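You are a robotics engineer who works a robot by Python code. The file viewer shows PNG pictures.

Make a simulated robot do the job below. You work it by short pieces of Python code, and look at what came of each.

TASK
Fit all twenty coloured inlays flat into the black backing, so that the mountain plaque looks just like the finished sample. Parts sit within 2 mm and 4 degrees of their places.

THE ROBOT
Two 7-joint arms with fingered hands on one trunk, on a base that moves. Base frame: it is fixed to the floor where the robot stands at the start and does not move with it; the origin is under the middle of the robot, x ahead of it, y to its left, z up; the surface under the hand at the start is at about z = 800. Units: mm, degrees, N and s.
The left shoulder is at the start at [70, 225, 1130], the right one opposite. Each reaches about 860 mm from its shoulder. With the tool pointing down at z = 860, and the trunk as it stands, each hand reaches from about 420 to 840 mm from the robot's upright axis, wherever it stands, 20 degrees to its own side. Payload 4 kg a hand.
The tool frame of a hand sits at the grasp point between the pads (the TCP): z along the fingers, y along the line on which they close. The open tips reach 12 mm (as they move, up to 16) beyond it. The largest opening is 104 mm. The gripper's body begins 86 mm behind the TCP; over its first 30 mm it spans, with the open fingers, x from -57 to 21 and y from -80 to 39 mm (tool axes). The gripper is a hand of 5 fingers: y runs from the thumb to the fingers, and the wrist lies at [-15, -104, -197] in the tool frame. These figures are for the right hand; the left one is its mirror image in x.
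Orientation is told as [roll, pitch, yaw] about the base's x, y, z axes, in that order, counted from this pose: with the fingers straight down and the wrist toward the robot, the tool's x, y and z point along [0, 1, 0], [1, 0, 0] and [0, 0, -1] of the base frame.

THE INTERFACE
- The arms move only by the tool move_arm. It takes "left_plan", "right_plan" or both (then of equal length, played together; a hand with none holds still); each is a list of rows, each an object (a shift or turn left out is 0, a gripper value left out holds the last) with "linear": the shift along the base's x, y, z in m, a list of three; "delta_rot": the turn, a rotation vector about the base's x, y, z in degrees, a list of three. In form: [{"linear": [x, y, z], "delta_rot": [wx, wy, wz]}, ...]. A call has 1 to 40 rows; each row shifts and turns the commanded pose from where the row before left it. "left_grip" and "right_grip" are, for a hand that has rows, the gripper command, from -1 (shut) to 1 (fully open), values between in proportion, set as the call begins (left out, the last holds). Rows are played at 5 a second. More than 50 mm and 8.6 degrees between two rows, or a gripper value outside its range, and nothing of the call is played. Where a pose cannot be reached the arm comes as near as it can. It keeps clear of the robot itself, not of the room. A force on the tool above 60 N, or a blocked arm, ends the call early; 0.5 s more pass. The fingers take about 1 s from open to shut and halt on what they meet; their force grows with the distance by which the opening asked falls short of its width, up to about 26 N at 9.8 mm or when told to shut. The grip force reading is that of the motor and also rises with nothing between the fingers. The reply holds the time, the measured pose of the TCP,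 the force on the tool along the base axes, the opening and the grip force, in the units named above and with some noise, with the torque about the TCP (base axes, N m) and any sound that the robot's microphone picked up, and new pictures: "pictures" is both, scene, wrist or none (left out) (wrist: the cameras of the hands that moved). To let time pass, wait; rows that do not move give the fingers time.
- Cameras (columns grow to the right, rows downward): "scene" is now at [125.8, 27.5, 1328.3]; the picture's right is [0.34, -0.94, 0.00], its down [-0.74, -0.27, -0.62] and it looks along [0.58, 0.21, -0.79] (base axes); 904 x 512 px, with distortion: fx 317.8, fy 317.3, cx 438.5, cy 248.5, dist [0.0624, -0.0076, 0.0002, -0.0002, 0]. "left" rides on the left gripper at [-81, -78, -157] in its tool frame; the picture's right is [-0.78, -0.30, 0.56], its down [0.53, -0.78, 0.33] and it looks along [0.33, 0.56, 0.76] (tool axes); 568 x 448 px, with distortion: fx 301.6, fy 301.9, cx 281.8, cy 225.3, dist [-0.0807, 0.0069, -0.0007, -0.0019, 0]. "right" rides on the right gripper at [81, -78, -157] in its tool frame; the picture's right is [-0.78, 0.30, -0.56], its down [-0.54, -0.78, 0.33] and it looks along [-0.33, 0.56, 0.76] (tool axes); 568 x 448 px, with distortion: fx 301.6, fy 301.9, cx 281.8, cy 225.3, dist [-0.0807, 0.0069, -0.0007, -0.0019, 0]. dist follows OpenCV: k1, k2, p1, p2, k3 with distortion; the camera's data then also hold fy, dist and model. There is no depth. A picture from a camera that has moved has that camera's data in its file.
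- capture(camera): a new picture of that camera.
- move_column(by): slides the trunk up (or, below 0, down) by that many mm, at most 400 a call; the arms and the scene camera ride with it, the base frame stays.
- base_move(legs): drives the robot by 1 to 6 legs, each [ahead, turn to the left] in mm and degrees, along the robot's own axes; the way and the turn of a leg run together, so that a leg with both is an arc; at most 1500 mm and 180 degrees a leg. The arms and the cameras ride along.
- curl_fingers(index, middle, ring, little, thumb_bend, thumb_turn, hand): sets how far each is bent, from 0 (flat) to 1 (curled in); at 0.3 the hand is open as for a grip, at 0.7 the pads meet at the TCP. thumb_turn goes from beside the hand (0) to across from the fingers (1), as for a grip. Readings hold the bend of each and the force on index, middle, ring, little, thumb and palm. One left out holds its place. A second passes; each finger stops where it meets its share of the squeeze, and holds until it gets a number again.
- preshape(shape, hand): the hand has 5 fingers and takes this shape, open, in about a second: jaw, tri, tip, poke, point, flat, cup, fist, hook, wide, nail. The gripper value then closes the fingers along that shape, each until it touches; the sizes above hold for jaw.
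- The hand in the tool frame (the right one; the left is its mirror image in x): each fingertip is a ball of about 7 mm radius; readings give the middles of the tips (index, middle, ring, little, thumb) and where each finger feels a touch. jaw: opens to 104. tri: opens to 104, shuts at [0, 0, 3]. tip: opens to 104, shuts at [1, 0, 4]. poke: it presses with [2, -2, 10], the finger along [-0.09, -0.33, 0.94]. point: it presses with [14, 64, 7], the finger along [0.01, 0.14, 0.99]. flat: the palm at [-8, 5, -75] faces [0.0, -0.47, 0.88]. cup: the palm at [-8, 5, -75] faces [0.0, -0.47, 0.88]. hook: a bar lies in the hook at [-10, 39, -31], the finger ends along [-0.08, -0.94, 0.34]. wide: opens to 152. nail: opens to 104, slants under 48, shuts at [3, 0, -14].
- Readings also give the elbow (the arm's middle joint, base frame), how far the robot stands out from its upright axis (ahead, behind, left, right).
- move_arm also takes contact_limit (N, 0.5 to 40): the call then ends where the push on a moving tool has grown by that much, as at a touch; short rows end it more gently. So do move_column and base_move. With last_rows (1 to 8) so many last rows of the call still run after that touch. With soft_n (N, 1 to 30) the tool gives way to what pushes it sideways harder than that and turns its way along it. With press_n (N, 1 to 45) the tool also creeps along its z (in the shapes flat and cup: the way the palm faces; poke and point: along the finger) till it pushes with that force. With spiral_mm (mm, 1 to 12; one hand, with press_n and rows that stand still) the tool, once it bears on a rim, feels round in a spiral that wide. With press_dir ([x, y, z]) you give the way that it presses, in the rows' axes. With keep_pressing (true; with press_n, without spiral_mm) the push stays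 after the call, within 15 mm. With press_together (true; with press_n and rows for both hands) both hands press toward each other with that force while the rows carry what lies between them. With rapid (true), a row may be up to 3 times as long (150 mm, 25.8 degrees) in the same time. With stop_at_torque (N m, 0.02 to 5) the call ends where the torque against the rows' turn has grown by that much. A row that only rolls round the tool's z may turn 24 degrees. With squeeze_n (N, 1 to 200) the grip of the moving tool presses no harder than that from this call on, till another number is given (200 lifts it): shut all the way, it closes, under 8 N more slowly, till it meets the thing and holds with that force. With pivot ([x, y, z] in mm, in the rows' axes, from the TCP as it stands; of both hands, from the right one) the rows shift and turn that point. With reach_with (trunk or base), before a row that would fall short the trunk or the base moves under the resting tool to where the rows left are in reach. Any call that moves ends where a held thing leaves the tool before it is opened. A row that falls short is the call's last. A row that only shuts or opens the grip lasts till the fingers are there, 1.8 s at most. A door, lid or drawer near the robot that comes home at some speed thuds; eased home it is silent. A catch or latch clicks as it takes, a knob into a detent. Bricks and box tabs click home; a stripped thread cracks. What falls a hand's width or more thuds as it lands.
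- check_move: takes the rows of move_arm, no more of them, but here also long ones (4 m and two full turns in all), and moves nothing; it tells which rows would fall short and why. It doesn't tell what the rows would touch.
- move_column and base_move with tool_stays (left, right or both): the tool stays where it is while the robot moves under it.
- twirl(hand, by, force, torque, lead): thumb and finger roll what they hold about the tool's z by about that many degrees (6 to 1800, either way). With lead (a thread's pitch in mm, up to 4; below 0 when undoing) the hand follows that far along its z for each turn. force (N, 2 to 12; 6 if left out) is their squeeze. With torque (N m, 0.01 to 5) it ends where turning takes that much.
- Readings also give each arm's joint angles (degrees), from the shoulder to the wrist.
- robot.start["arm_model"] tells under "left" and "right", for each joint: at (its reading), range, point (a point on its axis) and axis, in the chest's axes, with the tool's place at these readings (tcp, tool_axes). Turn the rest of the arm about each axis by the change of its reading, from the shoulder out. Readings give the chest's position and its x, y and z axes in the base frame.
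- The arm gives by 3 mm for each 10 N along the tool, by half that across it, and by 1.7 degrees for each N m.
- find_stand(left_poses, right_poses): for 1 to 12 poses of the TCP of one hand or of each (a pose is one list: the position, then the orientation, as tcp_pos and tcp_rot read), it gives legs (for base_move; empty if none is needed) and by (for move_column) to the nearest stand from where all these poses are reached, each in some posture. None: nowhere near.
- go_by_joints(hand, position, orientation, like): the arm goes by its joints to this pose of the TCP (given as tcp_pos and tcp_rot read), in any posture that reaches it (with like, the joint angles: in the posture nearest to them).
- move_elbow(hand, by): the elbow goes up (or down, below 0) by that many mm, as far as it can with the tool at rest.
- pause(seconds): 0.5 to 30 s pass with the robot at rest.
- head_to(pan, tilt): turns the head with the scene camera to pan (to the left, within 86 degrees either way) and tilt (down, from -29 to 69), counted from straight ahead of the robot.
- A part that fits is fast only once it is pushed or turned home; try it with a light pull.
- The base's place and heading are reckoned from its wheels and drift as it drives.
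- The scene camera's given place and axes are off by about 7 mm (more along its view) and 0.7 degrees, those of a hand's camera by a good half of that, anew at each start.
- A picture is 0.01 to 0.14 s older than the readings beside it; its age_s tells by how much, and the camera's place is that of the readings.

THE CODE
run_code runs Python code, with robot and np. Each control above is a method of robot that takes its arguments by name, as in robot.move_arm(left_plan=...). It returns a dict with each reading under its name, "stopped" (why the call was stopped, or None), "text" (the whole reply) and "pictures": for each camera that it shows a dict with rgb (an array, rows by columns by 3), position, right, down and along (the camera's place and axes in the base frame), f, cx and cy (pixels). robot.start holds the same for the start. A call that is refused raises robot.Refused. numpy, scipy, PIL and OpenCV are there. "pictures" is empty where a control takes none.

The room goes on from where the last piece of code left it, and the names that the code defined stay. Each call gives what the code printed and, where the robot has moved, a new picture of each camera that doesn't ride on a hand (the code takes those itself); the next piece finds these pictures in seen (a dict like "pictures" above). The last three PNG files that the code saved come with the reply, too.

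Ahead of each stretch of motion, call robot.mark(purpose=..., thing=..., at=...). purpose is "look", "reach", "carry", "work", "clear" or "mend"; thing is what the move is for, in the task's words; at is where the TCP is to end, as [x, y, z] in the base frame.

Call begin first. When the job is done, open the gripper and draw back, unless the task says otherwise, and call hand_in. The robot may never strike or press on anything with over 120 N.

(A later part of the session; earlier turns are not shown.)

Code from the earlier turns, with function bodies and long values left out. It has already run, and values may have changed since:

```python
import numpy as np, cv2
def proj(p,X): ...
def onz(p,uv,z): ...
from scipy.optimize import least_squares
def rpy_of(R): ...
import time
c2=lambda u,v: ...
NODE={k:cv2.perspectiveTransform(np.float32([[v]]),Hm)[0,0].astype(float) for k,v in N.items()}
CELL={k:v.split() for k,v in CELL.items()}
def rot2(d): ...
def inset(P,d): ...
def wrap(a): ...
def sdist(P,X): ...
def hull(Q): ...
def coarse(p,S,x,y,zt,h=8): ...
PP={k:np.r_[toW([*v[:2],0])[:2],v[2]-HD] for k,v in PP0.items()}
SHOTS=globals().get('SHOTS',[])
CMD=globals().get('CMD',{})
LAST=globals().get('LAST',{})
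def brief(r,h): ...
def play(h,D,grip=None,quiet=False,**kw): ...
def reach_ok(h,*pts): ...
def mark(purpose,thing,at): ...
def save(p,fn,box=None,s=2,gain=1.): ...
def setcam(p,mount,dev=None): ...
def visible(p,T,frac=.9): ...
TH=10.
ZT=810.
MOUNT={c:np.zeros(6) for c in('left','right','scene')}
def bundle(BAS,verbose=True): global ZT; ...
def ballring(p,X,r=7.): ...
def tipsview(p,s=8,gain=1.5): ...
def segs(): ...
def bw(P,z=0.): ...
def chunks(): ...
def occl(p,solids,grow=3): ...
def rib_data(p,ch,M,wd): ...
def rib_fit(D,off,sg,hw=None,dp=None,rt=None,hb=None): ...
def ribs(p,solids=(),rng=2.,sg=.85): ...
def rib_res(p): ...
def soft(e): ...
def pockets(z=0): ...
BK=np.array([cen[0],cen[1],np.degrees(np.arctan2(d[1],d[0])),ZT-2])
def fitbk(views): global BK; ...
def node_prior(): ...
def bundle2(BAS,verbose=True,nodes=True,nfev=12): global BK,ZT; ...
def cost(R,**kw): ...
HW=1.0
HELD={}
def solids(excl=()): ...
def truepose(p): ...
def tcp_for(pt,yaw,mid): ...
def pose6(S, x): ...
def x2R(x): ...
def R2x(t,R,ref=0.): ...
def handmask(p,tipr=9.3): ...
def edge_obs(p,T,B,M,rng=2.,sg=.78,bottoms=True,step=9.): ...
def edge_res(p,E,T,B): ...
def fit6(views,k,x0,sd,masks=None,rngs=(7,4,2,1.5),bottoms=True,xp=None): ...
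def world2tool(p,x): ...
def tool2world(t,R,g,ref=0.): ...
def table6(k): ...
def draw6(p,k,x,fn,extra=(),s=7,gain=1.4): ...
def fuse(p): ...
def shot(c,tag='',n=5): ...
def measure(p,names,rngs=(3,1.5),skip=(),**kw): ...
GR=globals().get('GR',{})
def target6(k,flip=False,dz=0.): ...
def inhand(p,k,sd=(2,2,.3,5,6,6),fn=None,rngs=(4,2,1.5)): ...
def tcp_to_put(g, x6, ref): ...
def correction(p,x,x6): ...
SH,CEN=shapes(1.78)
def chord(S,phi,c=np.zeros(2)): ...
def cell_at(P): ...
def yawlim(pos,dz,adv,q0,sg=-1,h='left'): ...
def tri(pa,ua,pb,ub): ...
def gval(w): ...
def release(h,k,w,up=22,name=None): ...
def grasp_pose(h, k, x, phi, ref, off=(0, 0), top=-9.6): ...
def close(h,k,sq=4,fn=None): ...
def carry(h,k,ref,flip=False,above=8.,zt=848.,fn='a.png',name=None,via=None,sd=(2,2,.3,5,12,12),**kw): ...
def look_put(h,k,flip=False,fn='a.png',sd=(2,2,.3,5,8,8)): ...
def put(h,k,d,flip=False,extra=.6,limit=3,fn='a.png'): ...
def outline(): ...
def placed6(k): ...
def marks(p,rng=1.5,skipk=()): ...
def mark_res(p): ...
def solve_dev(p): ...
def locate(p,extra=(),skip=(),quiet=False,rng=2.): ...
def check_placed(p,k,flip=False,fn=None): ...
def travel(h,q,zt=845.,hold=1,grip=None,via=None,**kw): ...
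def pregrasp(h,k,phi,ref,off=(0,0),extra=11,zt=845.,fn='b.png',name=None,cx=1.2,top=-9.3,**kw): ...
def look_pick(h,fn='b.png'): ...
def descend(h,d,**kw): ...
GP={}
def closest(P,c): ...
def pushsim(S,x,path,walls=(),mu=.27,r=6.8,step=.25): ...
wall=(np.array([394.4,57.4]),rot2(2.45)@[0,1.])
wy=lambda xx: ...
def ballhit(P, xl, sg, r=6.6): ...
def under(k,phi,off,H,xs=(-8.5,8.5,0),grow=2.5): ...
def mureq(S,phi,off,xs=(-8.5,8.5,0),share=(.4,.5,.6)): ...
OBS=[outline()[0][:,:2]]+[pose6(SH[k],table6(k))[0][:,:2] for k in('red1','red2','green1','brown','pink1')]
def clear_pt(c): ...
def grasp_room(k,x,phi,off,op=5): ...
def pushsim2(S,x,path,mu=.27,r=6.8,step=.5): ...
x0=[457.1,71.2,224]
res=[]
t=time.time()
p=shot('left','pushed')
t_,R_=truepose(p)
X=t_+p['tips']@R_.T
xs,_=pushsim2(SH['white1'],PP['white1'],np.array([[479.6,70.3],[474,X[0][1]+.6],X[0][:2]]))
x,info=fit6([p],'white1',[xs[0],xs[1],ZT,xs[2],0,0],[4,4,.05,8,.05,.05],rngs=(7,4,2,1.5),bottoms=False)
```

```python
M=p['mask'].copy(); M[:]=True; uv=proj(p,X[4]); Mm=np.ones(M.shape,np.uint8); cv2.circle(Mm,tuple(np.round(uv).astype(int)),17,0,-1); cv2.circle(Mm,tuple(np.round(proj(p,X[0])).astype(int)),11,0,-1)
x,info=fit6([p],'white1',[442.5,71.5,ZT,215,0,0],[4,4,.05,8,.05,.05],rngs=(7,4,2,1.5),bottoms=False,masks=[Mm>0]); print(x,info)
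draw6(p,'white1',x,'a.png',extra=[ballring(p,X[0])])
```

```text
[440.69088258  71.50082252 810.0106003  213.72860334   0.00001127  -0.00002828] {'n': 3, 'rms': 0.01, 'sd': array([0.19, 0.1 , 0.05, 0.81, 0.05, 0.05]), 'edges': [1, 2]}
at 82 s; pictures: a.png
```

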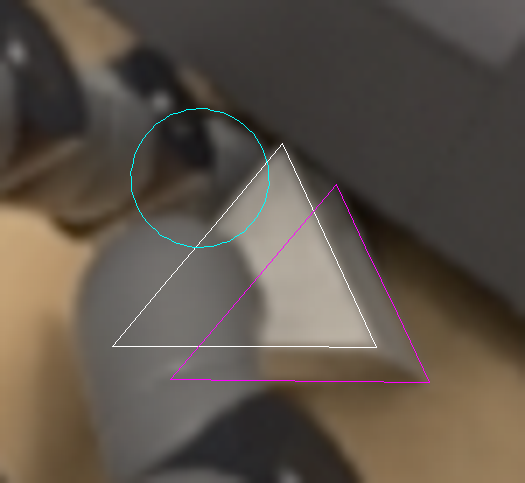

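```python
import inspect
PP['white1']=x[[0,1,3]]
def pushsim2(S,x,path,mu=.27,r=7.2,step=.5,kr=.95,trace=False):
    x=np.array(x,float); rho=np.linalg.norm(S,axis=1).mean()*kr; prev=np.array(path[0],float); mc=99; tr=[]
    pts=np.concatenate([np.linspace(a,b,int(np.linalg.norm(np.subtract(b,a))/step)+2)[1:] for a,b in zip(path,path[1:])])
    for n_,c in enumerate(pts):
        v=c-prev; prev=c
        for it in range(4):
            P=S@rot2(x[2]).T+x[:2]; C,d,i=closest(P,c); cons=[]
            if d<r-1e-3: cons.append((C,(C-c)/d,r-d,v if it==0 else 0*v))
            g=(P-wall[0])@wall[1]; g[P[:,0]<394]=9; j=g.argmin()
            if g[j]<-1e-3: cons.append((P[j],wall[1],-g[j],0*v))
            if not cons: break
            for C,n,pen,vv in cons:
                q=C-x[:2]; J=np.array([[1,0,-q[1]/rho],[0,1,q[0]/rho]]); t=np.array([-n[1],n[0]]); K=J@J.T
                f=np.linalg.solve(K,n*pen+t*(vv@t)*min(1,pen/max(vv@n,1e-6)))
                if abs(f@t)>mu*max(f@n,0): dirn=n+mu*np.sign(f@t)*t; f=dirn*pen/(n@K@dirn)
                dx=J.T@f; x+=[dx[0],dx[1],np.degrees(dx[2]/rho)]
        if n_%8==0: mc=min(mc,min(sdist(OBS[j],P).min() for j in(1,2,3)))
    return x,mc
for kr in(.8,1.,1.2): print(kr,pushsim2(SH['white1'],[457.1,71.2,224],np.array([[479.6,70.3],[474,68.4],[456.7,67.8]]),kr=kr)[0])
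res=[]; t=time.time()
for xa in(420,426,432,440,450):
  for ang in(2,20,40,60,80):
    for L in(12,22,34):
        A=np.array([xa,wy(xa)+8.]); path=np.array([[410,wy(410)+8],A,A+rot2(ang)@[L,0]]); outs=[]
        for mu,dy,kr in((.2,-.4,.85),(.3,.8,1.1)):
            xx,mc=pushsim2(SH['white1'],PP['white1'],path+[0,dy],mu,kr=kr); g=[grasp_room('white1',xx,*a_) for a_ in((90,0),(338,3),(206,-1))]
            outs.append((min(mc,max(g[:2])),np.round(xx),np.round(g)))
        res.append((min(o[0] for o in outs),xa,ang,L,outs))
for o in sorted(res,key=lambda o:-o[0])[:8]: print(round(o[0],1),o[1:4],[q[1:] for q in o[4]])
print(time.time()-t)
```

```text
0.8 [441.86058099  72.95550011 207.85599988]
1.0 [441.53657235  72.32623675 212.43506393]
1.2 [441.32970145  71.9072648  215.40015682]
10.9 (432, 40, 22) [(array([463.,  87., 180.]), array([ 0., 12., 12.])), (array([473.,  81., 196.]), array([-7., 11.,  1.]))]
9.8 (432, 40, 34) [(array([473.,  93., 169.]), array([ 5., 15., 22.])), (array([480.,  84., 180.]), array([-3., 10.,  8.]))]
7.5 (420, 20, 34) [(array([466.,  85., 180.]), array([-1., 12., 10.])), (array([476.,  79., 199.]), array([-8.,  7., -2.]))]
7.0 (426, 20, 34) [(array([467.,  90., 194.]), array([ 2., 17., 11.])), (array([482.,  80., 202.]), array([-8.,  7., -2.]))]
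6.4 (432, 20, 34) [(array([467.,  94., 210.]), array([ 6., 14., 10.])), (array([488.,  82., 206.]), array([-8.,  6., -2.]))]
6.2 (426, 40, 22) [(array([459.,  83., 171.]), array([-5.,  6., 11.])), (array([466.,  80., 194.]), array([-8., 11.,  1.]))]
5.6 (440, 20, 34) [(array([463.,  95., 228.]), array([8., 9., 8.])), (array([496.,  84., 213.]), array([-6.,  6., -2.]))]
4.9 (426, 40, 34) [(array([468.,  87., 154.]), array([-1.,  5., 11.])), (array([474.,  83., 177.]), array([-4.,  8.,  9.]))]
4.73141074180603
at 82 s; pictures: none, as the robot has not moved
```

```python
mark('mend','small white inlay',CMD['left']+[-7,15,1,0])
r=play('left',[[2,.5,6,0],[-3,1,8,0],[-18,0,1,0],[-19,-1,0,0],[-8.5,-1.5,-3,0],[0,0,-6,0],[0,0,-4.5,0],[0,0,0,0]],vmax=None) if False else play('left',[[2,.5,6,0],[-3,1,8,0],[-18,0,1,0],[-19,-1,0,0],[-8.5,-1.2,-3,0],[0,0,-6,0],[0,0,-4.5,0],[0,0,0,0]])
p=shot('left','front'); locate(p,skip=('white1',)); t_,R_=truepose(p); X=t_+p['tips']@R_.T; print(X[0],wy(X[0][0]))
B0=X[0].copy(); dy=wy(432)+8-B0[1]; dz=808.8-B0[2]
if abs(dy)<3.5 and abs(dz)<3:
    L=432-B0[0]+1; r=play('left',[[L*.15,dy*.5,dz,0],[L*.3,dy*.5,0,0],[L*.28,0,0,0],[L*.27,0,0,0]]+[[4.6,4.0,0,0]]*4+[[-2,-1.5,4,0],[0,0,12,0],[0,0,16,0]])
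    p=shot('left','pushed2'); locate(p,skip=('white1',)); save(p,'a.png')
```

```text
t83.3 left tcp [356.2 102.8 809. ] rpy [ -0.1  -0.2 -21.2] cmd [354.1 103.8 810.5 -21.4] F [-0.7  0.  -0.7] w 0.0 gf 0.1 tips [-14.2, 63.4, -0.1] [-18.1, 29.8, -27.3] ff [0.0, 0.0, 0.0, 0.1, 0.1, 0.1] stop None
    {"left joints allow a turn about the tool's z of": [260.0, -30.0]}
locate dev [-0.36 -0.24  0.26 -0.07 -0.02 -0.02] sd [0.15 0.1  0.17] ribs 55 0.53 edges 13 0.64 {'brown': 0.2} true-cmd [ 2.07 -0.78 -1.28] [-0.21 -0.23  0.13]
[410.11287027  66.75824432 809.6211079 ] 58.07251084750846
t85.9 left tcp [396.3 117.2 839. ] rpy [ -0.2  -0.2 -21.2] cmd [393.4 118.5 841.7 -21.4] F [ 0.6 -0.1  0.6] w 0.0 gf 0.0 tips [-14.2, 63.4, -0.1] [-18.1, 29.8, -27.3] ff [0.0, 0.1, 0.1, 0.1, 0.0, 0.0] stop None
    {"left joints allow a turn about the tool's z of": [240.0, -30.0]}
locate dev [-0.88  0.13  0.76 -0.05 -0.04 -0.03] sd [0.1  0.07 0.15] ribs 73 0.6 edges 24 0.52 {'green1': 0.25, 'brown': 0.62} true-cmd [ 2.11 -1.22 -1.7 ] [-0.22 -0.25  0.08]
at 86 s; pictures: scene, a.png
```

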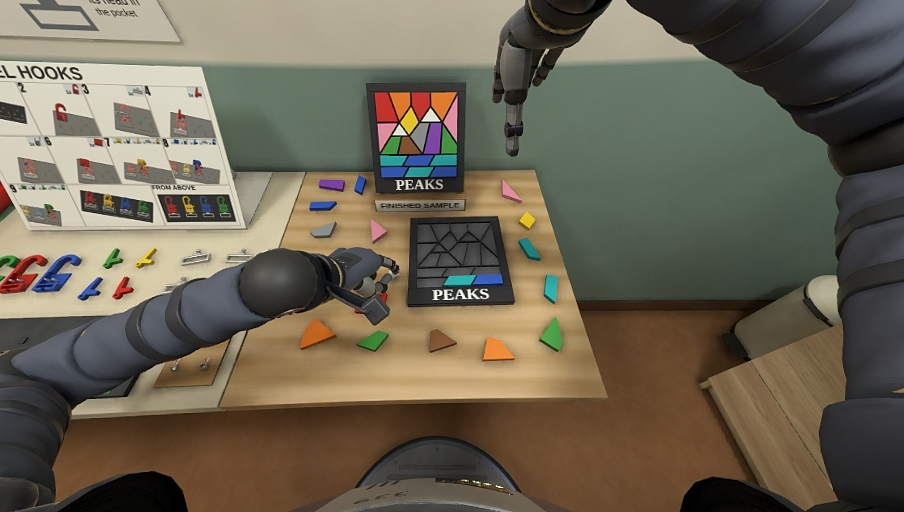

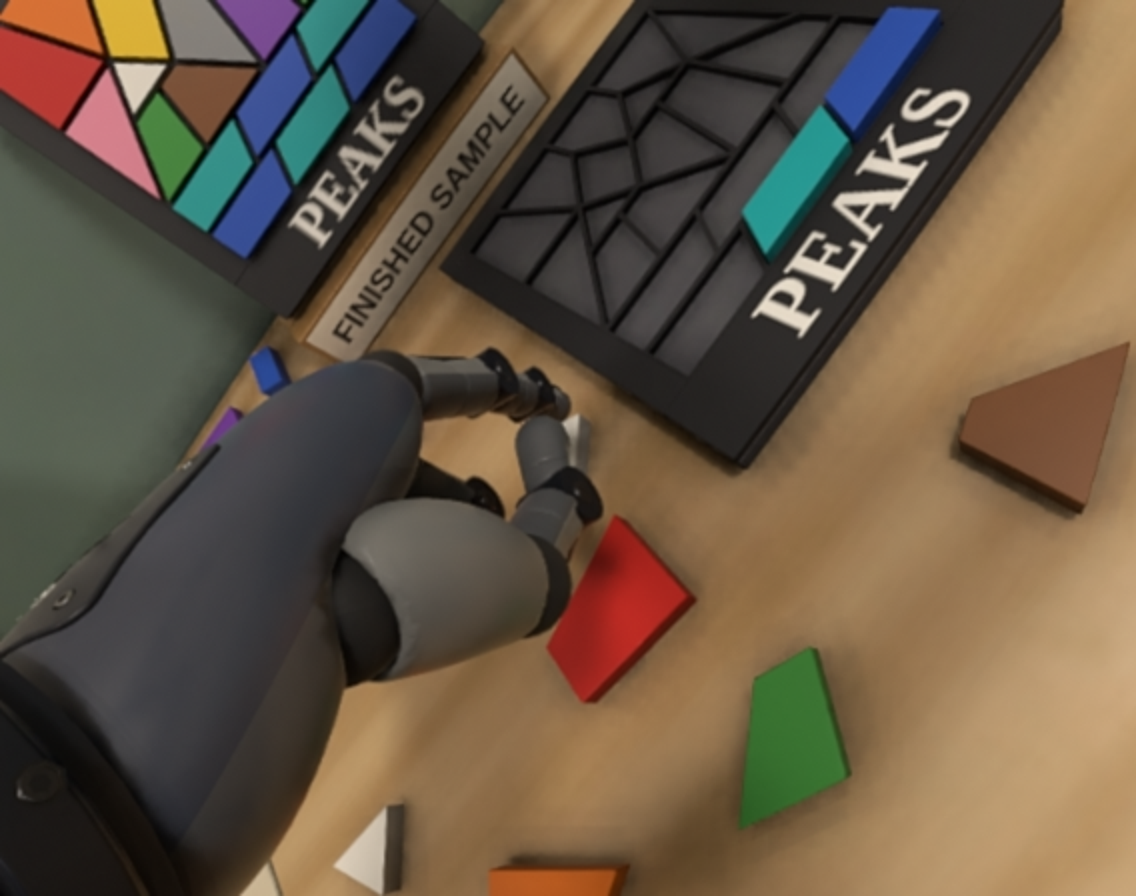

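```python
mark('reach','small white inlay',[465,90,813])
r=robot.preshape(shape='tri',hand='left'); LAST['r']=r; brief(r,'left'); print(r['left_fingertips'])
PP['white1']=np.array([465,90,190.])
p=shot('left','tri open'); locate(p,skip=('white1',))
o=coarse(p,SH['white1'],465,90,ZT,TH); print(o); save(p,'b.png')
draw6(p,'white1',np.array([*o[0][0][:2],ZT,o[0][0][2],0,0]),'a.png')
```

```text
t86.8 left tcp [396.4 117.5 838.8] rpy [ -0.2  -0.2 -21.2] cmd [393.4 118.5 841.7 -21.4] F [0.4 0.3 0.5] w 97.6 gf 0.0 tips [-8.5, 59.5, 3.2] [-1.8, -55.6, 2.8] ff [0.1, 0.0, 0.1, 0.1, 0.0, 0.0] stop None
[[-8.5, 59.5, 3.2], [9.2, 55.0, 4.2], [25.2, -9.0, -57.0], [35.3, -8.9, -61.8], [-1.8, -55.6, 2.8]]
locate dev [-0.85  0.18  0.67 -0.05 -0.04 -0.03] sd [0.1  0.07 0.15] ribs 72 0.57 edges 24 0.48 {'green1': 0.28, 'brown': 0.63} true-cmd [ 2.25 -0.93 -1.99] [-0.22 -0.24  0.1 ]
[(array([464.27068927,  92.13699942,  36.57311232]), np.float64(11.965201131344465)), (array([465.05745155,  88.93303458, 142.5822312 ]), np.float64(12.027367575491763)), (array([462.58025061,  97.6063922 , 267.35010626]), np.float64(12.627230856585953))]
at 87 s; pictures: scene, b.png, a.png
```

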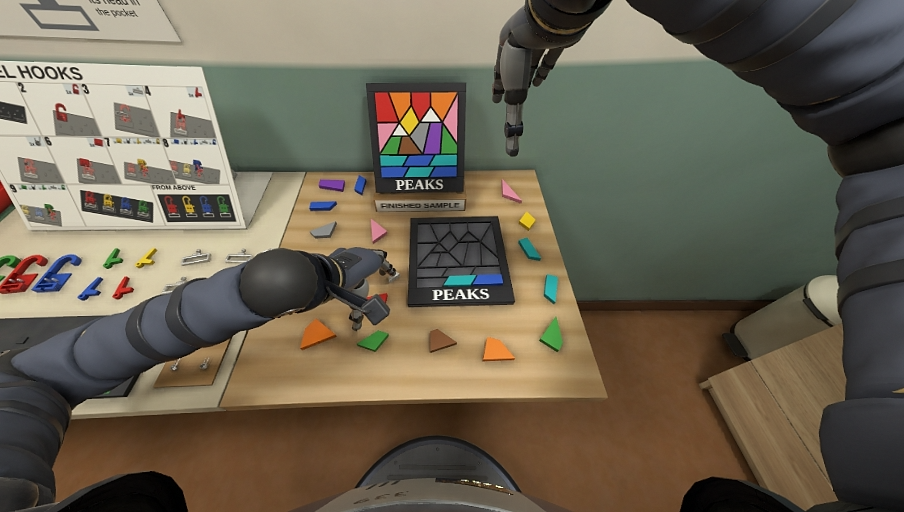

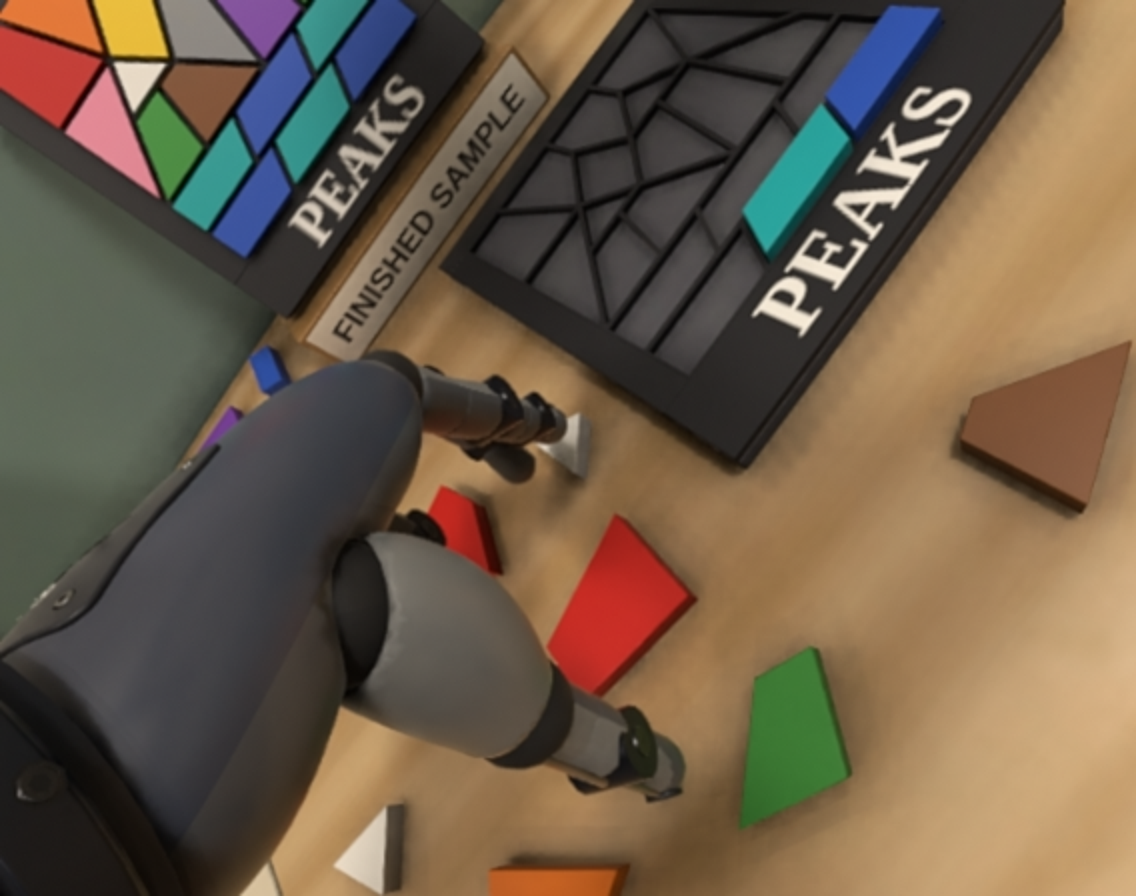

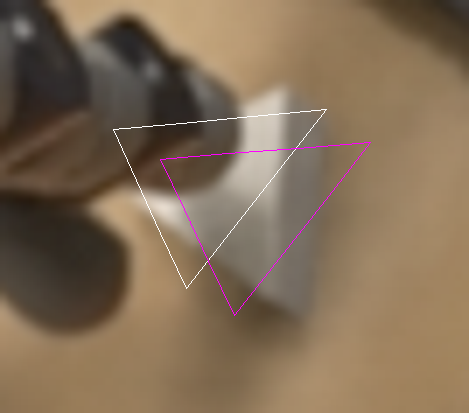

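```python
V3=onz(p,[c2(578,413),c2(574,470),c2(531,441)],ZT)[:,:2]; print(V3,np.linalg.norm(V3-np.roll(V3,-1,0),axis=1))
Mm=np.ones(p['mask'].shape,np.uint8); t_,R_=truepose(p); X=t_+p['tips']@R_.T
for i in(0,1): cv2.circle(Mm,tuple(np.round(proj(p,X[i])).astype(int)),11,0,-1)
c=V3.mean(0)
for th in(60,185,300):
    x,info=fit6([p],'white1',[*c,ZT,th,0,0],[4,4,.05,12,.05,.05],rngs=(7,4,2,1.5),bottoms=False,masks=[Mm>0]); print(np.round(x,1),info)
x,info=fit6([p],'white1',[*c,ZT,185,0,0],[4,4,.05,12,.05,.05],rngs=(7,4,2,1.5),bottoms=False,masks=[Mm>0]); PP['white1']=x[[0,1,3]]
draw6(p,'white1',x,'a.png')
print([ (a_,round(float(wrap(x[3]+a_[0]))),round(grasp_room('white1',PP['white1'],*a_),1)) for a_ in((90,0),(338,3),(206,-1))])
```

```text
[[463.30409555  78.79943438]
 [446.69185585  96.88011422]
 [474.32763818 100.48747414]] [24.55356372 27.87022625 24.3287805 ]
[461.8  91.9 810.   78.1  -0.   -0. ] {'n': 3, 'rms': 0.11, 'sd': array([0.35, 0.35, 0.05, 1.47, 0.05, 0.05]), 'edges': [0, 2]}
[461.3  92.2 810.  188.3  -0.   -0. ] {'n': 4, 'rms': 0.12, 'sd': array([0.25, 0.17, 0.05, 1.3 , 0.05, 0.05]), 'edges': [1, 2]}
[460.8  91.1 810.  310.7  -0.   -0. ] {'n': 3, 'rms': 0.09, 'sd': array([0.27, 0.22, 0.05, 1.82, 0.05, 0.05]), 'edges': [0, 1]}
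[((90, 0), -82, np.float64(5.1)), ((338, 3), 166, np.float64(9.3)), ((206, -1), 34, np.float64(14.6))]
at 87 s; pictures: a.png
```

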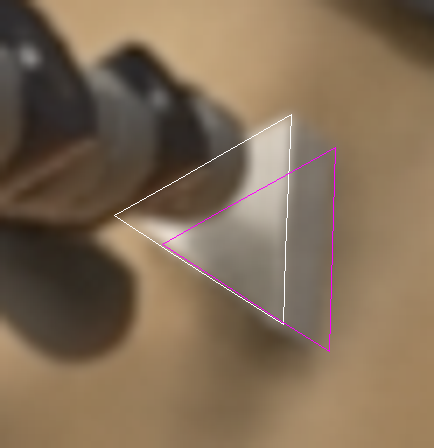

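```python
lib17=r'''
_hm=globals().get('_hm',handmask)
def handmask(p,tipr=9.0):
    if p.get('shape')!='tri': return _hm(p)
    M=np.ones(p['rgb'].shape[:2],np.uint8); sx=1 if p['cam']=='left' else -1; mir=lambda a:np.c_[565-a[:,0],a[:,1]] if sx<0 else a
    poly=np.array([(0,640),(180,445),(300,365),(385,340),(430,358),(440,420),(430,480),(470,570),(500,595),(535,650),(565,700),(545,760),(480,790),(345,730),(300,820),(240,896),(0,896)])/2
    cv2.fillPoly(M,[np.round(mir(poly)).astype(np.int32)],0)
    q=dict(p); setcam(q,MOUNT[p['cam']]); W=lambda t:q['tcp']+q['R']@t
    for i,sg,base,rb in((0,1,(222,202),22),(1,1,(208,235),18),(4,-1,(262,350),26)):
        t=p['tips'][i]; r0=proj(q,ballring(q,W(t),tipr-.6)); r1=proj(q,ballring(q,W(t+[0,sg*7.,-17]),10.5))
        b=mir(np.array([base],float))[0]+rb*np.array([[np.cos(a),np.sin(a)] for a in np.linspace(0,6.28,12)])
        for P in(np.r_[r0,r1],np.r_[r1,b]): cv2.fillConvexPoly(M,np.round(hull(P)).astype(np.int32),0)
    return M>0
def tri_pose(k,x,phi,off,ref,bias=0.,top=3.0):
    m,H=mureq(SH[k],phi,off); yf=max(H[0][0],H[1][0]); ym=((H[0][0]+H[1][0])/2+H[2][0])/2
    c=x[:2]+rot2(x[3]+phi-90)@[off,ym+.3-bias]
    return np.r_[c,ZT+top,ref+wrap(x[3]+phi-ref)],2*max(yf-ym,ym-H[2][0])-13.8
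def pretri(h,k,phi,off,ref,extra=9,bias=0.,zt=858.,name=None,top=3.0,fn='b.png',**kw):
    GP[h]=(k,phi,off,ref,bias,top); q,w=tri_pose(k,table6(k),phi,off,ref,bias,top); mark('reach',name or k+' inlay',q); q[2]=829
    r=travel(h,q,zt,grip=gval(w+extra),**kw); return look_tri(h,fn)
def look_tri(h,fn='b.png'):
    k,phi,off,ref,bias,top=GP[h]
    p=shot(h,'pre '+k); locate(p,skip=(k,))
    x,info=fit6([p],k,table6(k),[4,4,.05,5,.05,.05],rngs=(4,2,1.5)); print('pick',k,np.round((x-table6(k))[[0,1,3]],2),info)
    PP[k]=x[[0,1,3]]; q,w=tri_pose(k,x,phi,off,ref,bias,top); t,R=truepose(p)
    d=np.r_[q[:3]-t,wrap(q[3]-rpy_of(R)[2])]; print('to go',np.round(d,2),'width',round(w,1),'tips',p['tips'][[0,1,4]].tolist()); p['d']=d
    X=t+p['tips']@R.T
    if fn:
        q2=dict(p); q2['rgb']=np.where(p['mask'][...,None],p['rgb'],(p['rgb']*[1,.8,.8]).astype(np.uint8))
        draw6(q2,k,x,fn,extra=[ballring(p,X[i]) for i in(0,1,4)],s=6)
    return p
'''
open('lib17.py','w').write(lib17); exec(lib17)
CMD['left'][:3]+=[1.5,-.5,-1.5]
p=pretri('left','white1',90,0,-82,extra=7,bias=1.0,zt=845,name='small white inlay')
```

```text
t89.6 left tcp [463.8  93.2 829.2] rpy [ -0.2   0.2 -81.4] cmd [461.2  92.9 829.  -81.7] F [ 0.5 -0.1 -0.2] w 23.0 gf 0.0 tips [-9.1, 18.4, 4.5] [-0.1, -19.2, 3.7] ff [0.0, 0.0, 0.1, 0.0, 0.0, 0.0] stop None
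    {"left joints allow a turn about the tool's z of": [160.0, -100.0]}
locate dev [ 0.21 -0.36  0.6  -0.02 -0.02 -0.05] sd [0.08 0.1  0.16] ribs 28 0.66 edges 24 0.79 {'red2': 0.17, 'red1': 0.17, 'brown': 0.17} true-cmd [ 2.55 -0.14  0.73] [-0.15  0.14  0.31]
pick white1 [ 0.5  -0.24 -3.73] {'n': 8, 'rms': 0.72, 'sd': array([0.11, 0.08, 0.05, 0.54, 0.05, 0.05]), 'edges': [0, 1, 2]}
to go [ -2.01  -0.1  -16.72  -4.04] width 13.5 tips [[-9.1, 18.4, 4.5], [8.3, 18.8, 2.6], [-0.1, -19.2, 3.7]]
at 90 s; pictures: scene, b.png
```

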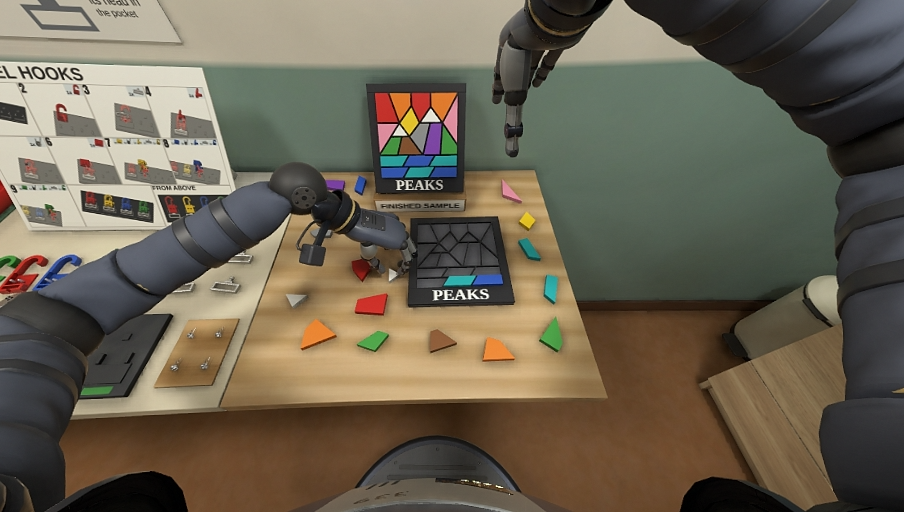

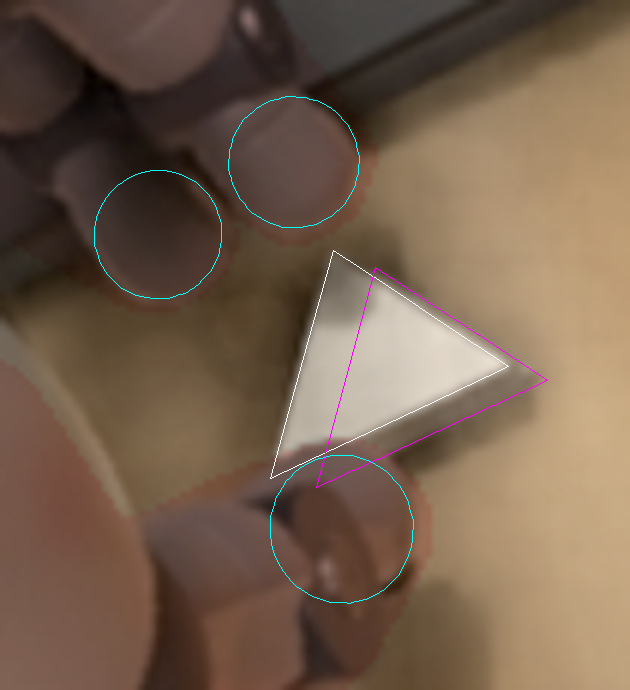

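```python
r=descend('left',p['d']+[0,.8,-.4,0],contact_limit=3)
if not r['stopped']:
    p=close('left','white1',sq=3,fn='b.png'); print(LAST['r']['left_fingertips'])
```

```text
t91.2 left tcp [460.9  93.3 816.3] rpy [  0.    0.  -85.4] cmd [460.9  93.3 816.3 -85.4] F [ 0.6 -0.6  2.7] w 21.8 gf 0.2 tips [-9.1, 18.4, 4.5] [-0.1, -19.2, 3.7] ff [0.1, 1.8, 0.1, 0.1, 0.0, 0.1] stop stopped in row 4 (left hand): the force on the tool changed by as much as was asked; the commanded pose now lies on the row's line, as far along as the tool got
    {'left_touch': [None, [8.7, 33.0, 1.2], None, None, None], "left joints allow a turn about the tool's z of": [160.0, -110.0]}
at 91 s; pictures: scene
```

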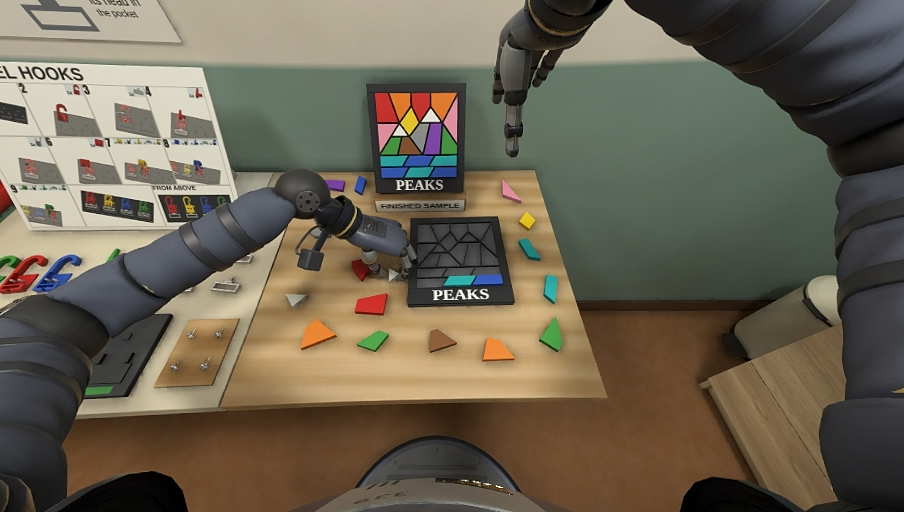

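```python
r=play('left',[[0,2.5,0,0],[-.2,2.5,-.8,0],[0,.8,-1.5,0],[0,0,-1.5,0],[0,0,0,0]],contact_limit=3)
if not r['stopped']:
    PP['white1'][1]+=3.5
    p=close('left','white1',sq=3,fn='b.png'); print(LAST['r']['left_fingertips'])
```

```text
t92.3 left tcp [459.6  99.  812.3] rpy [ -0.    0.3 -85.6] cmd [460.7  99.1 812.5 -85.4] F [-0.1  1.   0. ] w 22.3 gf 0.1 tips [-9.1, 18.4, 4.5] [-0.1, -19.2, 3.7] ff [0.1, 0.6, 0.0, 0.0, 0.0, 0.0] stop None
    {'left_touch': [None, [12.2, 16.1, 12.2], None, None, None], "left joints allow a turn about the tool's z of": [160.0, -110.0]}
t93.0 left tcp [459.5  98.8 812.6] rpy [ -0.    0.3 -85.6] cmd [460.7  99.1 812.5 -85.4] F [-0.8 -0.6  1.9] w 10.1 gf 2.1 tips [-9.4, 10.3, 4.3] [-0.4, -15.1, 3.7] ff [0.8, 2.1, 0.0, 0.1, 1.8, 0.1] stop None
    {'left_mean force': [-0.17, -0.12, 0.82], 'left_touch': [[-3.9, 8.1, 4.3], [9.0, 7.5, 9.2], None, None, [-1.5, -10.0, 4.4]], "left joints allow a turn about the tool's z of": [160.0, -110.0]}
locate dev [ 0.31  0.21 -0.11 -0.07  0.06  0.08] sd [0.08 0.12 0.16] ribs 26 0.57 edges 15 1.06 {'pink1': 0.49, 'red1': 0.12, 'brown': 0.09} true-cmd [-0.44 -0.09 -0.02] [-0.02  0.15 -0.06]
gripped white1 [ 0.3  -3.85  0.   -0.85  0.02 -0.01] {'n': 2, 'rms': 0.03, 'sd': array([4.98, 0.52, 0.05, 2.93, 1.5 , 1.5 ]), 'edges': [1]} in tool [1.21 7.54 2.45]
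[[-9.4, 10.3, 4.3], [8.9, 11.0, 4.4], [24.9, -7.6, -54.4], [37.5, -8.3, -61.1], [-0.4, -15.1, 3.7]]
at 93 s; pictures: scene, b.png
```

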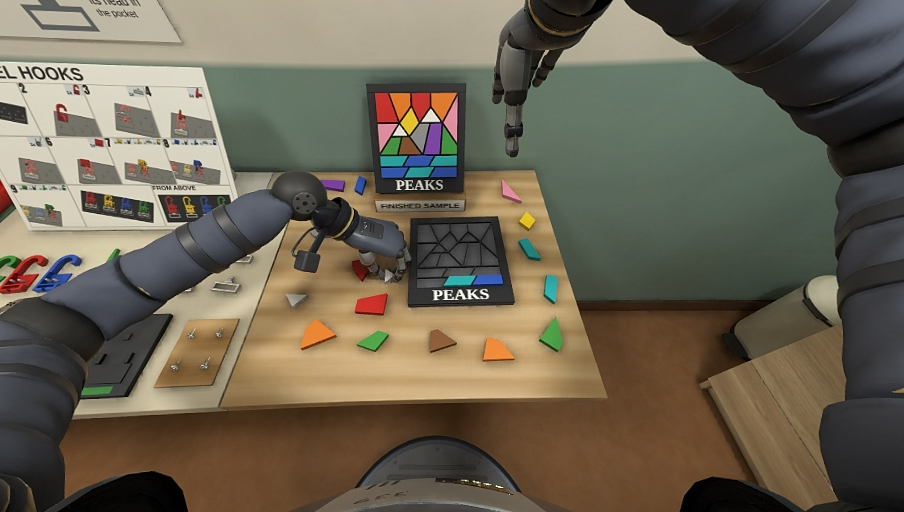

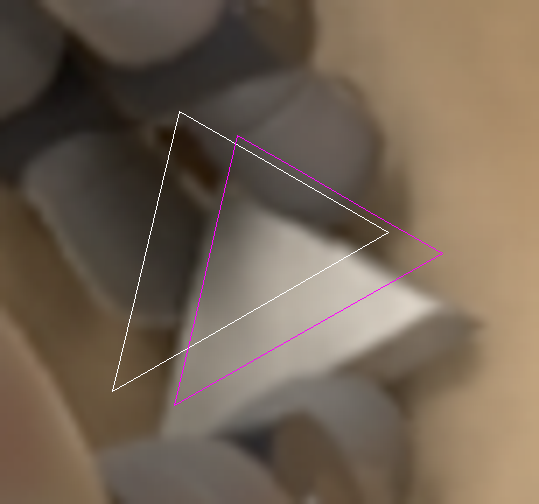

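```python
t_,R_=truepose(p); c=t_+R_@[0,-2.5,0]
x,info=fit6([p],'white1',[c[0],c[1],ZT,184.5,0,0],[3,3,.05,8,1,1],rngs=(4,2,1.5)); print(x,info); GR['left']=world2tool(p,x); print(GR['left'][0])
draw6(p,'white1',x,'b.png')
p=carry('left','white1',2,zt=856,above=9,name='small white inlay',sd=(2,2,.3,5,4,4))
```

```text
[459.86613194 100.09870426 810.01092979 186.21127395   0.00518786   0.00783207] {'n': 2, 'rms': 0.01, 'sd': array([0.31, 1.2 , 0.05, 7.32, 1.  , 1.  ]), 'edges': [1, 2]}
[-0.35379964 -1.07773429  2.4741598 ]
t97.0 left tcp [525.3   0.8 829.7] rpy [0.2 0.1 0.5] cmd [524.5   1.9 832.1   0.8] F [-0.7  0.3 -0.2] w 9.8 gf 2.9 tips [-9.0, 9.9, 4.9] [-0.5, -13.7, 2.8] ff [1.9, 1.9, 0.1, 0.0, 3.2, 0.1] stop None
    {'left_touch': [[-4.6, 7.1, 3.6], [4.0, 5.9, 4.4], None, None, [-0.3, -7.7, 2.4]], "left joints allow a turn about the tool's z of": [220.0, -30.0]}
locate dev [ 0.2   0.5   0.58 -0.03  0.05 -0.04] sd [0.03 0.03 0.06] ribs 44 0.75 edges 28 1.45 {'pink2': 0.29, 'yellow': 0.38} true-cmd [ 1.32 -0.19 -1.6 ] [ 0.14  0.14 -0.31]
held [524.89   1.7  827.71 -87.75   0.04  -0.72] change [ 0.19  0.4   0.    0.11 -0.11 -0.72] {'n': 3, 'rms': 0.04, 'sd': array([0.79, 0.41, 0.3 , 4.62, 3.93, 1.19]), 'edges': [1, 2]}
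to go [-1.5  -0.21 -7.4   0.2 ] in tool [ 0.04 -0.88  2.77]
at 97 s; pictures: scene, b.png, a.png
```

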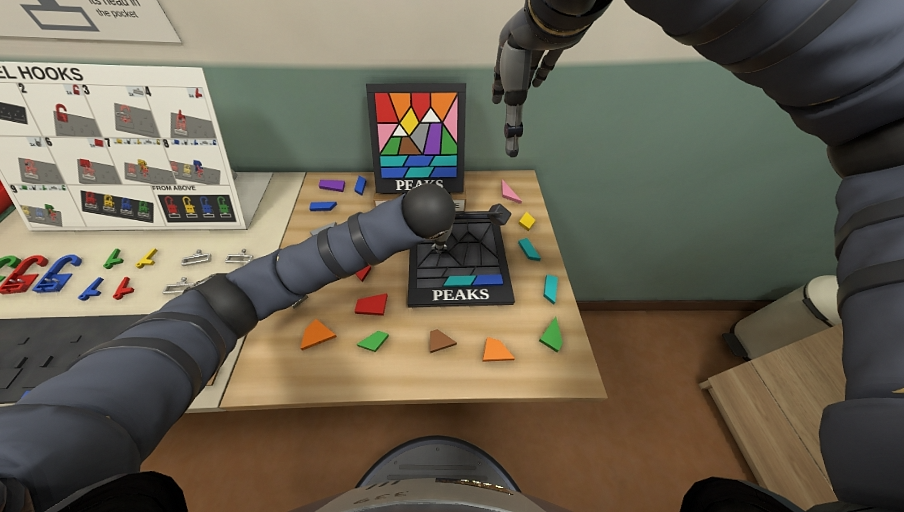

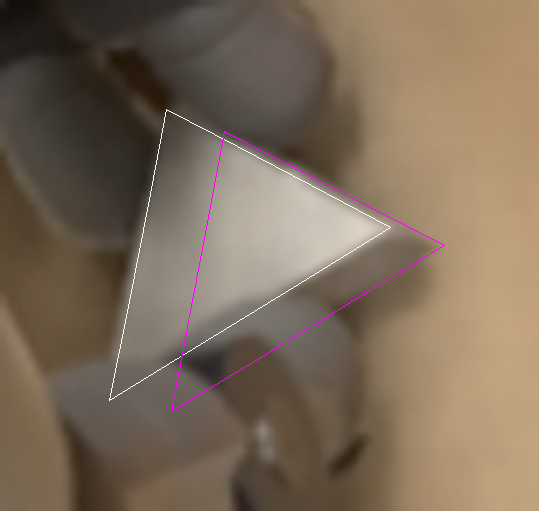

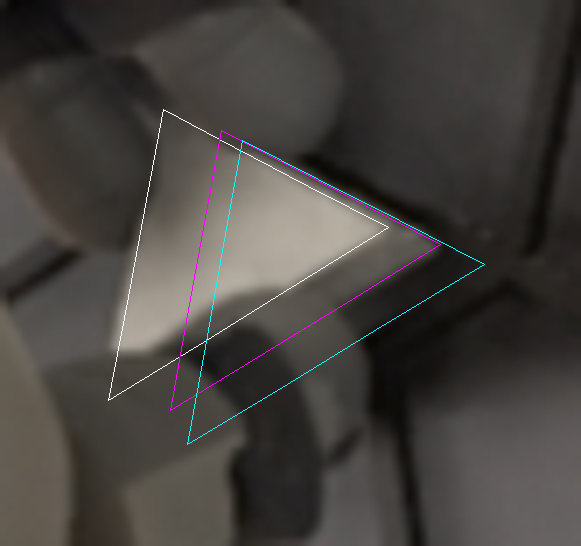

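```python
lib18=r'''
def piecemask(p):
    if p.get('shape')!='tri': return p['mask']
    M=np.ones(p['rgb'].shape[:2],np.uint8); sx=1 if p['cam']=='left' else -1; mir=lambda a:np.c_[565-a[:,0],a[:,1]] if sx<0 else a
    poly=np.array([(0,640),(180,445),(300,365),(385,340),(430,358),(440,420),(430,480),(470,560),(500,590),(528,650),(545,700),(545,760),(480,790),(345,730),(300,820),(240,896),(0,896)])/2
    cv2.fillPoly(M,[np.round(mir(poly)).astype(np.int32)],0)
    q=dict(p); setcam(q,MOUNT[p['cam']]); W=lambda t:q['tcp']+q['R']@t
    t=p['tips'][4]; r0=proj(q,ballring(q,W(t),8.4)); r1=proj(q,ballring(q,W(t+[0,-14.,-12]),10.5))
    b=mir(np.array([(258,345)],float))[0]+26*np.array([[np.cos(a),np.sin(a)] for a in np.linspace(0,6.28,12)])
    for P in(np.r_[r0,r1],np.r_[r1,b]): cv2.fillConvexPoly(M,np.round(hull(P)).astype(np.int32),0)
    return M>0
_eo=globals().get('_eo',edge_obs)
def edge_obs(p,T,B,M,rng=2.,sg=.78,bottoms=True,step=None):
    if step is None: step=6.5 if np.linalg.norm(T.mean(0)-p['position'])<235 else 9.
    return _eo(p,T,B,M,rng,sg,bottoms,step)
def tint(p,M): 
    q=dict(p); q['rgb']=np.where(M[...,None],p['rgb'],(p['rgb']*[1,.8,.8]).astype(np.uint8)); return q
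def inhand(p,k,sd=(2,2,.3,5,6,6),fn=None,rngs=(4,2,1.5),bottoms=True):
    h=p['cam']; p['mask']=handmask(p); setcam(p,MOUNT[h]); p['dev']=np.zeros(6)
    xp=tool2world(*truepose(p),GR[h]); locate(p,extra=[pose6(SH[k],xp)]); M=piecemask(p)
    xp=tool2world(*truepose(p),GR[h]); x,info=fit6([p],k,xp,sd,rngs=rngs,masks=[M],bottoms=bottoms)
    print('held',np.round(x,2),'change',np.round(x-xp,2),info); p['x']=x; p['g']=world2tool(p,x)
    if fn: draw6(tint(p,M),k,x,fn,extra=[bw(inset([NODE[n] for n in CELL[k]],HW))])
    return x
def close(h,k,sq=4,fn=None):
    r=play(h,[[0,0,0,0]],grip=-1,squeeze_n=sq)
    p=shot(h,'grip '+k); HELD[h]=k; locate(p,extra=[pose6(SH[k],table6(k))]); M=piecemask(p)
    x,info=fit6([p],k,table6(k),[5,5,.05,8,1.5,1.5],rngs=(7,4,2,1.5),masks=[M]); GR[h]=world2tool(p,x); p['x']=x
    print('gripped',k,np.round(x-table6(k),2),info,'in tool',np.round(GR[h][0],2))
    if fn: draw6(tint(p,M),k,x,fn)
    return p
'''
open('lib18.py','w').write(lib18); exec(lib18)
x=inhand(p,'white1',sd=(2,2,.3,5,3,3),fn='a.png'); p['d']=correction(p,x,target6('white1')); print(p['d'],p['g'][0])
for k_,E in p['E']: print(k_,np.round(edge_res(p,E,*(outline() if k_=='outline' else pose6(SH[k_],placed6(k_))))*[e['sd'] for e in E],2),[e['i'] for e in E])
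```

```text
locate dev [ 0.2   0.5   0.58 -0.03  0.05 -0.04] sd [0.03 0.03 0.06] ribs 44 0.75 edges 28 1.45 {'pink2': 0.29, 'yellow': 0.38} true-cmd [ 1.32 -0.19 -1.6 ] [ 0.14  0.14 -0.31]
held [525.13   1.72 827.68 -88.73   1.37   0.41] change [ 0.24  0.02 -0.03 -0.97  1.33  1.13] {'n': 9, 'rms': 1.09, 'sd': array([0.2 , 0.19, 0.3 , 1.2 , 1.49, 1.14]), 'edges': [0, 1, 2]}
[-1.74018655 -0.22195184 -7.36935629  1.17172035] [ 0.05891458 -0.64156091  2.80429094]
outline [-0.14 -0.3  -0.14  0.13  0.31  0.48 -0.16 -0.17 -0.13 -0.13 -0.15 -0.16  0.08] [1, 1, 1, 1, 1, 1, 2, 2, 2, 2, 2, 2, 3]
tealM [ 0.06  0.67  0.73  1.12  0.4  -0.27 -0.16 -0.14] [0, 1, 1, 2, 2, 3, 3, 3]
blue3 [ 0.68 -0.08  1.28  1.24 -0.11 -0.21 -0.3 ] [0, 0, 1, 1, 3, 3, 3]
at 97 s; pictures: a.png
```

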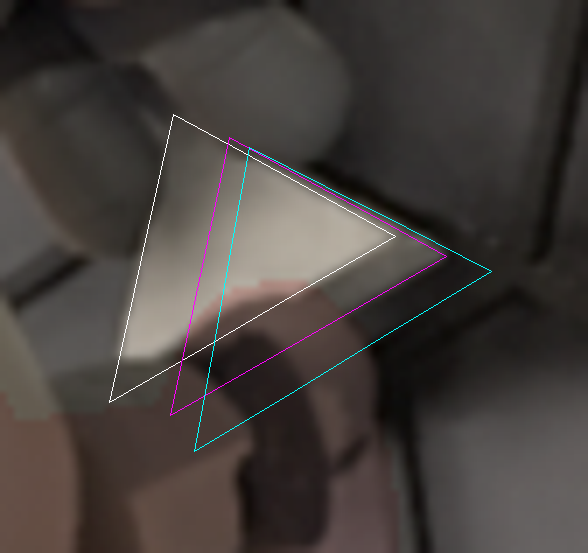

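```python
lib19=r'''
def align(h,k,p,flip=False,gap=1.0,tol=.45,tries=2,fn='a.png',sd=(1,1,.2,2,3,3),aim=(0,0)):
    # correct, sink to just above the ribs, measure again
    for i in range(tries):
        d=p['d'].copy(); d[:2]+=aim; T,B=pose6(SH[k],p['x']); low=B[:,2].min()-(BK[3]+gap); rad=np.linalg.norm(SH[k],axis=1).max()
        if np.hypot(d[0],d[1])+abs(np.radians(d[3]))*rad*.7<tol+.15: break
        dz=-max(0,min(low,6)); GR[h]=p['g']
        play(h,[[d[0],d[1],dz*.3,d[3]],[0,0,dz*.7,0],[0,0,0,0]],quiet=True,contact_limit=3)
        if LAST['r']['stopped']: brief(LAST['r'],h)
        p=look_put(h,k,flip,fn,sd)
    return p
'''
open('lib19.py','w').write(lib19); exec(lib19)
p=align('left','white1',p)
```

```text
locate dev [-0.5  -0.84  0.05 -0.05  0.03 -0.04] sd [0.03 0.03 0.06] ribs 43 0.8 edges 25 1.14 {'yellow': 0.34} true-cmd [ 1.13 -0.52 -1.41] [ 0.13  0.11 -0.15]
held [523.12   1.12 825.81 -86.55   2.48   0.49] change [-0.09 -0.04 -0.02  0.85  1.13  0.08] {'n': 8, 'rms': 1.13, 'sd': array([0.17, 0.16, 0.2 , 1.05, 1.41, 1.17]), 'edges': [0, 1, 2]}
to go [ 0.27  0.35 -5.5  -1.01] in tool [ 0.02 -0.73  2.82]
locate dev [-0.3  -0.06  0.29 -0.    0.05 -0.02] sd [0.03 0.03 0.06] ribs 47 0.97 edges 27 1.22 {'yellow': 0.37} true-cmd [-0.15 -0.87 -1.65] [ 0.15  0.14 -0.2 ]
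held [522.02   1.07 825.55 -86.39   4.2    0.94] change [-0.08 -0.06 -0.02  1.22  1.7   0.47] {'n': 8, 'rms': 1.38, 'sd': array([0.15, 0.13, 0.2 , 0.82, 1.21, 1.2 ]), 'edges': [0, 1, 2]}
to go [ 1.37  0.4  -5.24 -1.16] in tool [-0.04 -0.81  2.84]
at 99 s; pictures: scene, a.png
```

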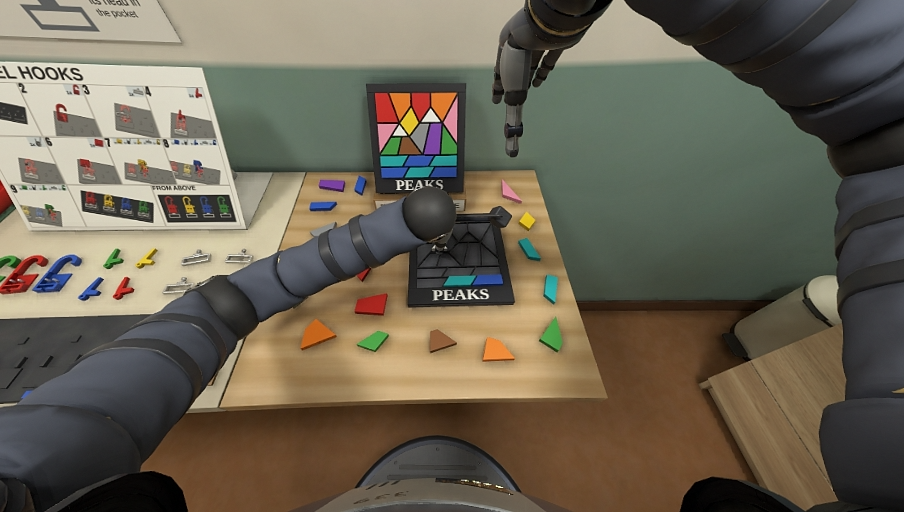

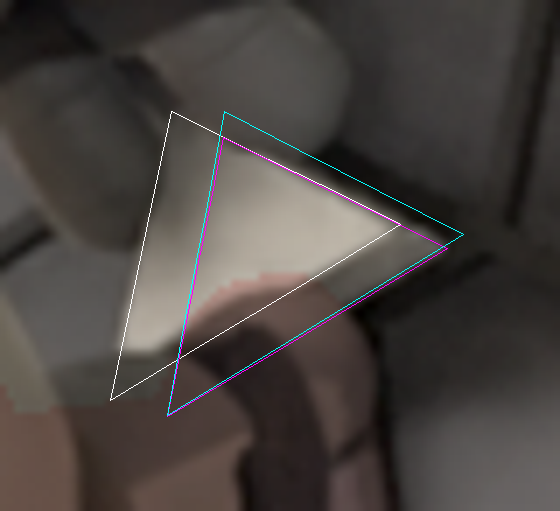

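```python
lib20=r'''
def fit6(views,k,x0,sd,masks=None,rngs=(7,4,2,1.5),bottoms=True,xp=None,bsd=.35):
    x=np.r_[np.array(x0,float),0]; xp=x.copy() if xp is None else np.r_[xp,0]; S=SH[k]; masks=masks or [p['mask'] for p in views]
    for rng in rngs:
        T,B=pose6(S,x); Es=[edge_obs(p,T,B,M,rng,sg=.78 if rng<3 else 1.2,bottoms=bottoms and rng<3) for p,M in zip(views,masks)]
        sc=max(1,rng/1.5); sd2=np.r_[sd,bsd].astype(float)
        if rng>3: sd2[[2,4,5]]=np.minimum(sd2[[2,4,5]],[.2,1.5,1.5])
        bw_=np.array([(e['kind']=='t')/e['sd'] for E in Es for e in E])
        def f(x):
            T,B=pose6(S,x); return np.r_[soft((np.concatenate([edge_res(p,E,T,B) for p,E in zip(views,Es)])+x[6]*bw_)/sc),(x-xp)/sd2]
        s=least_squares(f,x); x=s.x
    r=s.fun[:-7]
    return x[:6],dict(n=len(r),rms=round(float(np.sqrt((r**2).mean())),2) if len(r) else 9,sd=np.round(np.sqrt(np.diag(np.linalg.inv(s.jac.T@s.jac)))[:6],2),edges=sorted({e['i'] for E in Es for e in E}),bias=round(float(x[6]),2))
'''
open('lib20.py','w').write(lib20); exec(lib20)
pg=[q for q in SHOTS if q['tag']=='grip white1'][-1]; t_,R_=truepose(pg); c=t_+R_@[0,-1,0]
x,info=fit6([pg],'white1',[c[0],c[1],ZT,185,0,0],[3,3,.05,8,.3,.3],rngs=(4,2,1.5),masks=[piecemask(pg)]); print(x,info); g0=world2tool(pg,x); print(g0[0])
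for q in SHOTS[-3:]:
    xp=tool2world(*truepose(q),g0); x,info=fit6([q],'white1',xp,[2,2,.2,3,1,1],rngs=(2,1.5),masks=[piecemask(q)]); print(np.round(x,2),info,np.round(correction(q,x,target6('white1')),2))
p['x']=x; p['g']=world2tool(p,x); p['d']=correction(p,x,target6('white1')); GR['left']=p['g']
```

```text
[459.80448882  99.59321359 810.01073457 183.19825099  -0.00633986  -0.04235831] {'n': 9, 'rms': 0.67, 'sd': array([0.11, 0.09, 0.05, 0.51, 0.3 , 0.3 ]), 'edges': [0, 1, 2], 'bias': -0.07}
[-0.4553022  -0.57871845  2.47308367]
[525.2    1.42 828.   -90.53   0.39  -0.07] {'n': 9, 'rms': 1.06, 'sd': array([0.18, 0.17, 0.2 , 1.06, 0.95, 0.85]), 'edges': [0, 1, 2], 'bias': -0.13} [-1.83  0.09 -7.69  2.97]
[523.22   0.87 826.14 -88.76   0.45  -0.03] {'n': 9, 'rms': 1.05, 'sd': array([0.18, 0.17, 0.2 , 1.06, 0.95, 0.84]), 'edges': [0, 1, 2], 'bias': -0.08} [ 0.17  0.63 -5.83  1.2 ]
[522.4    0.7  825.9  -91.18   0.26  -0.13] {'n': 8, 'rms': 0.61, 'sd': array([0.19, 0.18, 0.2 , 1.08, 0.95, 0.84]), 'edges': [0, 1, 2], 'bias': -0.13} [ 0.96  0.81 -5.59  3.62]
at 99 s; pictures: none, as the robot has not moved
```

```python
r=play('left',[[.3,.8,0,2.3],[0,0,-.5,0],[0,0,0,0]],quiet=True,contact_limit=3)
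GR['left']=(g0[0]+[0,0,.1],g0[1])
p=look_put('left','white1',sd=(2,2,.2,1.5,1,1))
```

```text
locate dev [ 0.63  0.09 -0.75 -0.03  0.07 -0.06] sd [0.03 0.03 0.06] ribs 42 0.81 edges 29 1.49 {'yellow': 0.38} true-cmd [ 0.82 -0.97 -1.43] [ 0.15  0.17 -0.16]
held [523.74   1.43 825.53 -88.88   0.26  -0.05] change [ 0.19  0.09 -0.01 -0.62  0.05 -0.08] {'n': 8, 'rms': 0.63, 'sd': array([0.17, 0.18, 0.2 , 0.96, 0.95, 0.83]), 'edges': [0, 1, 2], 'bias': -0.14}
to go [-0.36  0.07 -5.22  1.33] in tool [-0.37 -0.38  2.58]
at 99 s; pictures: scene, a.png
```

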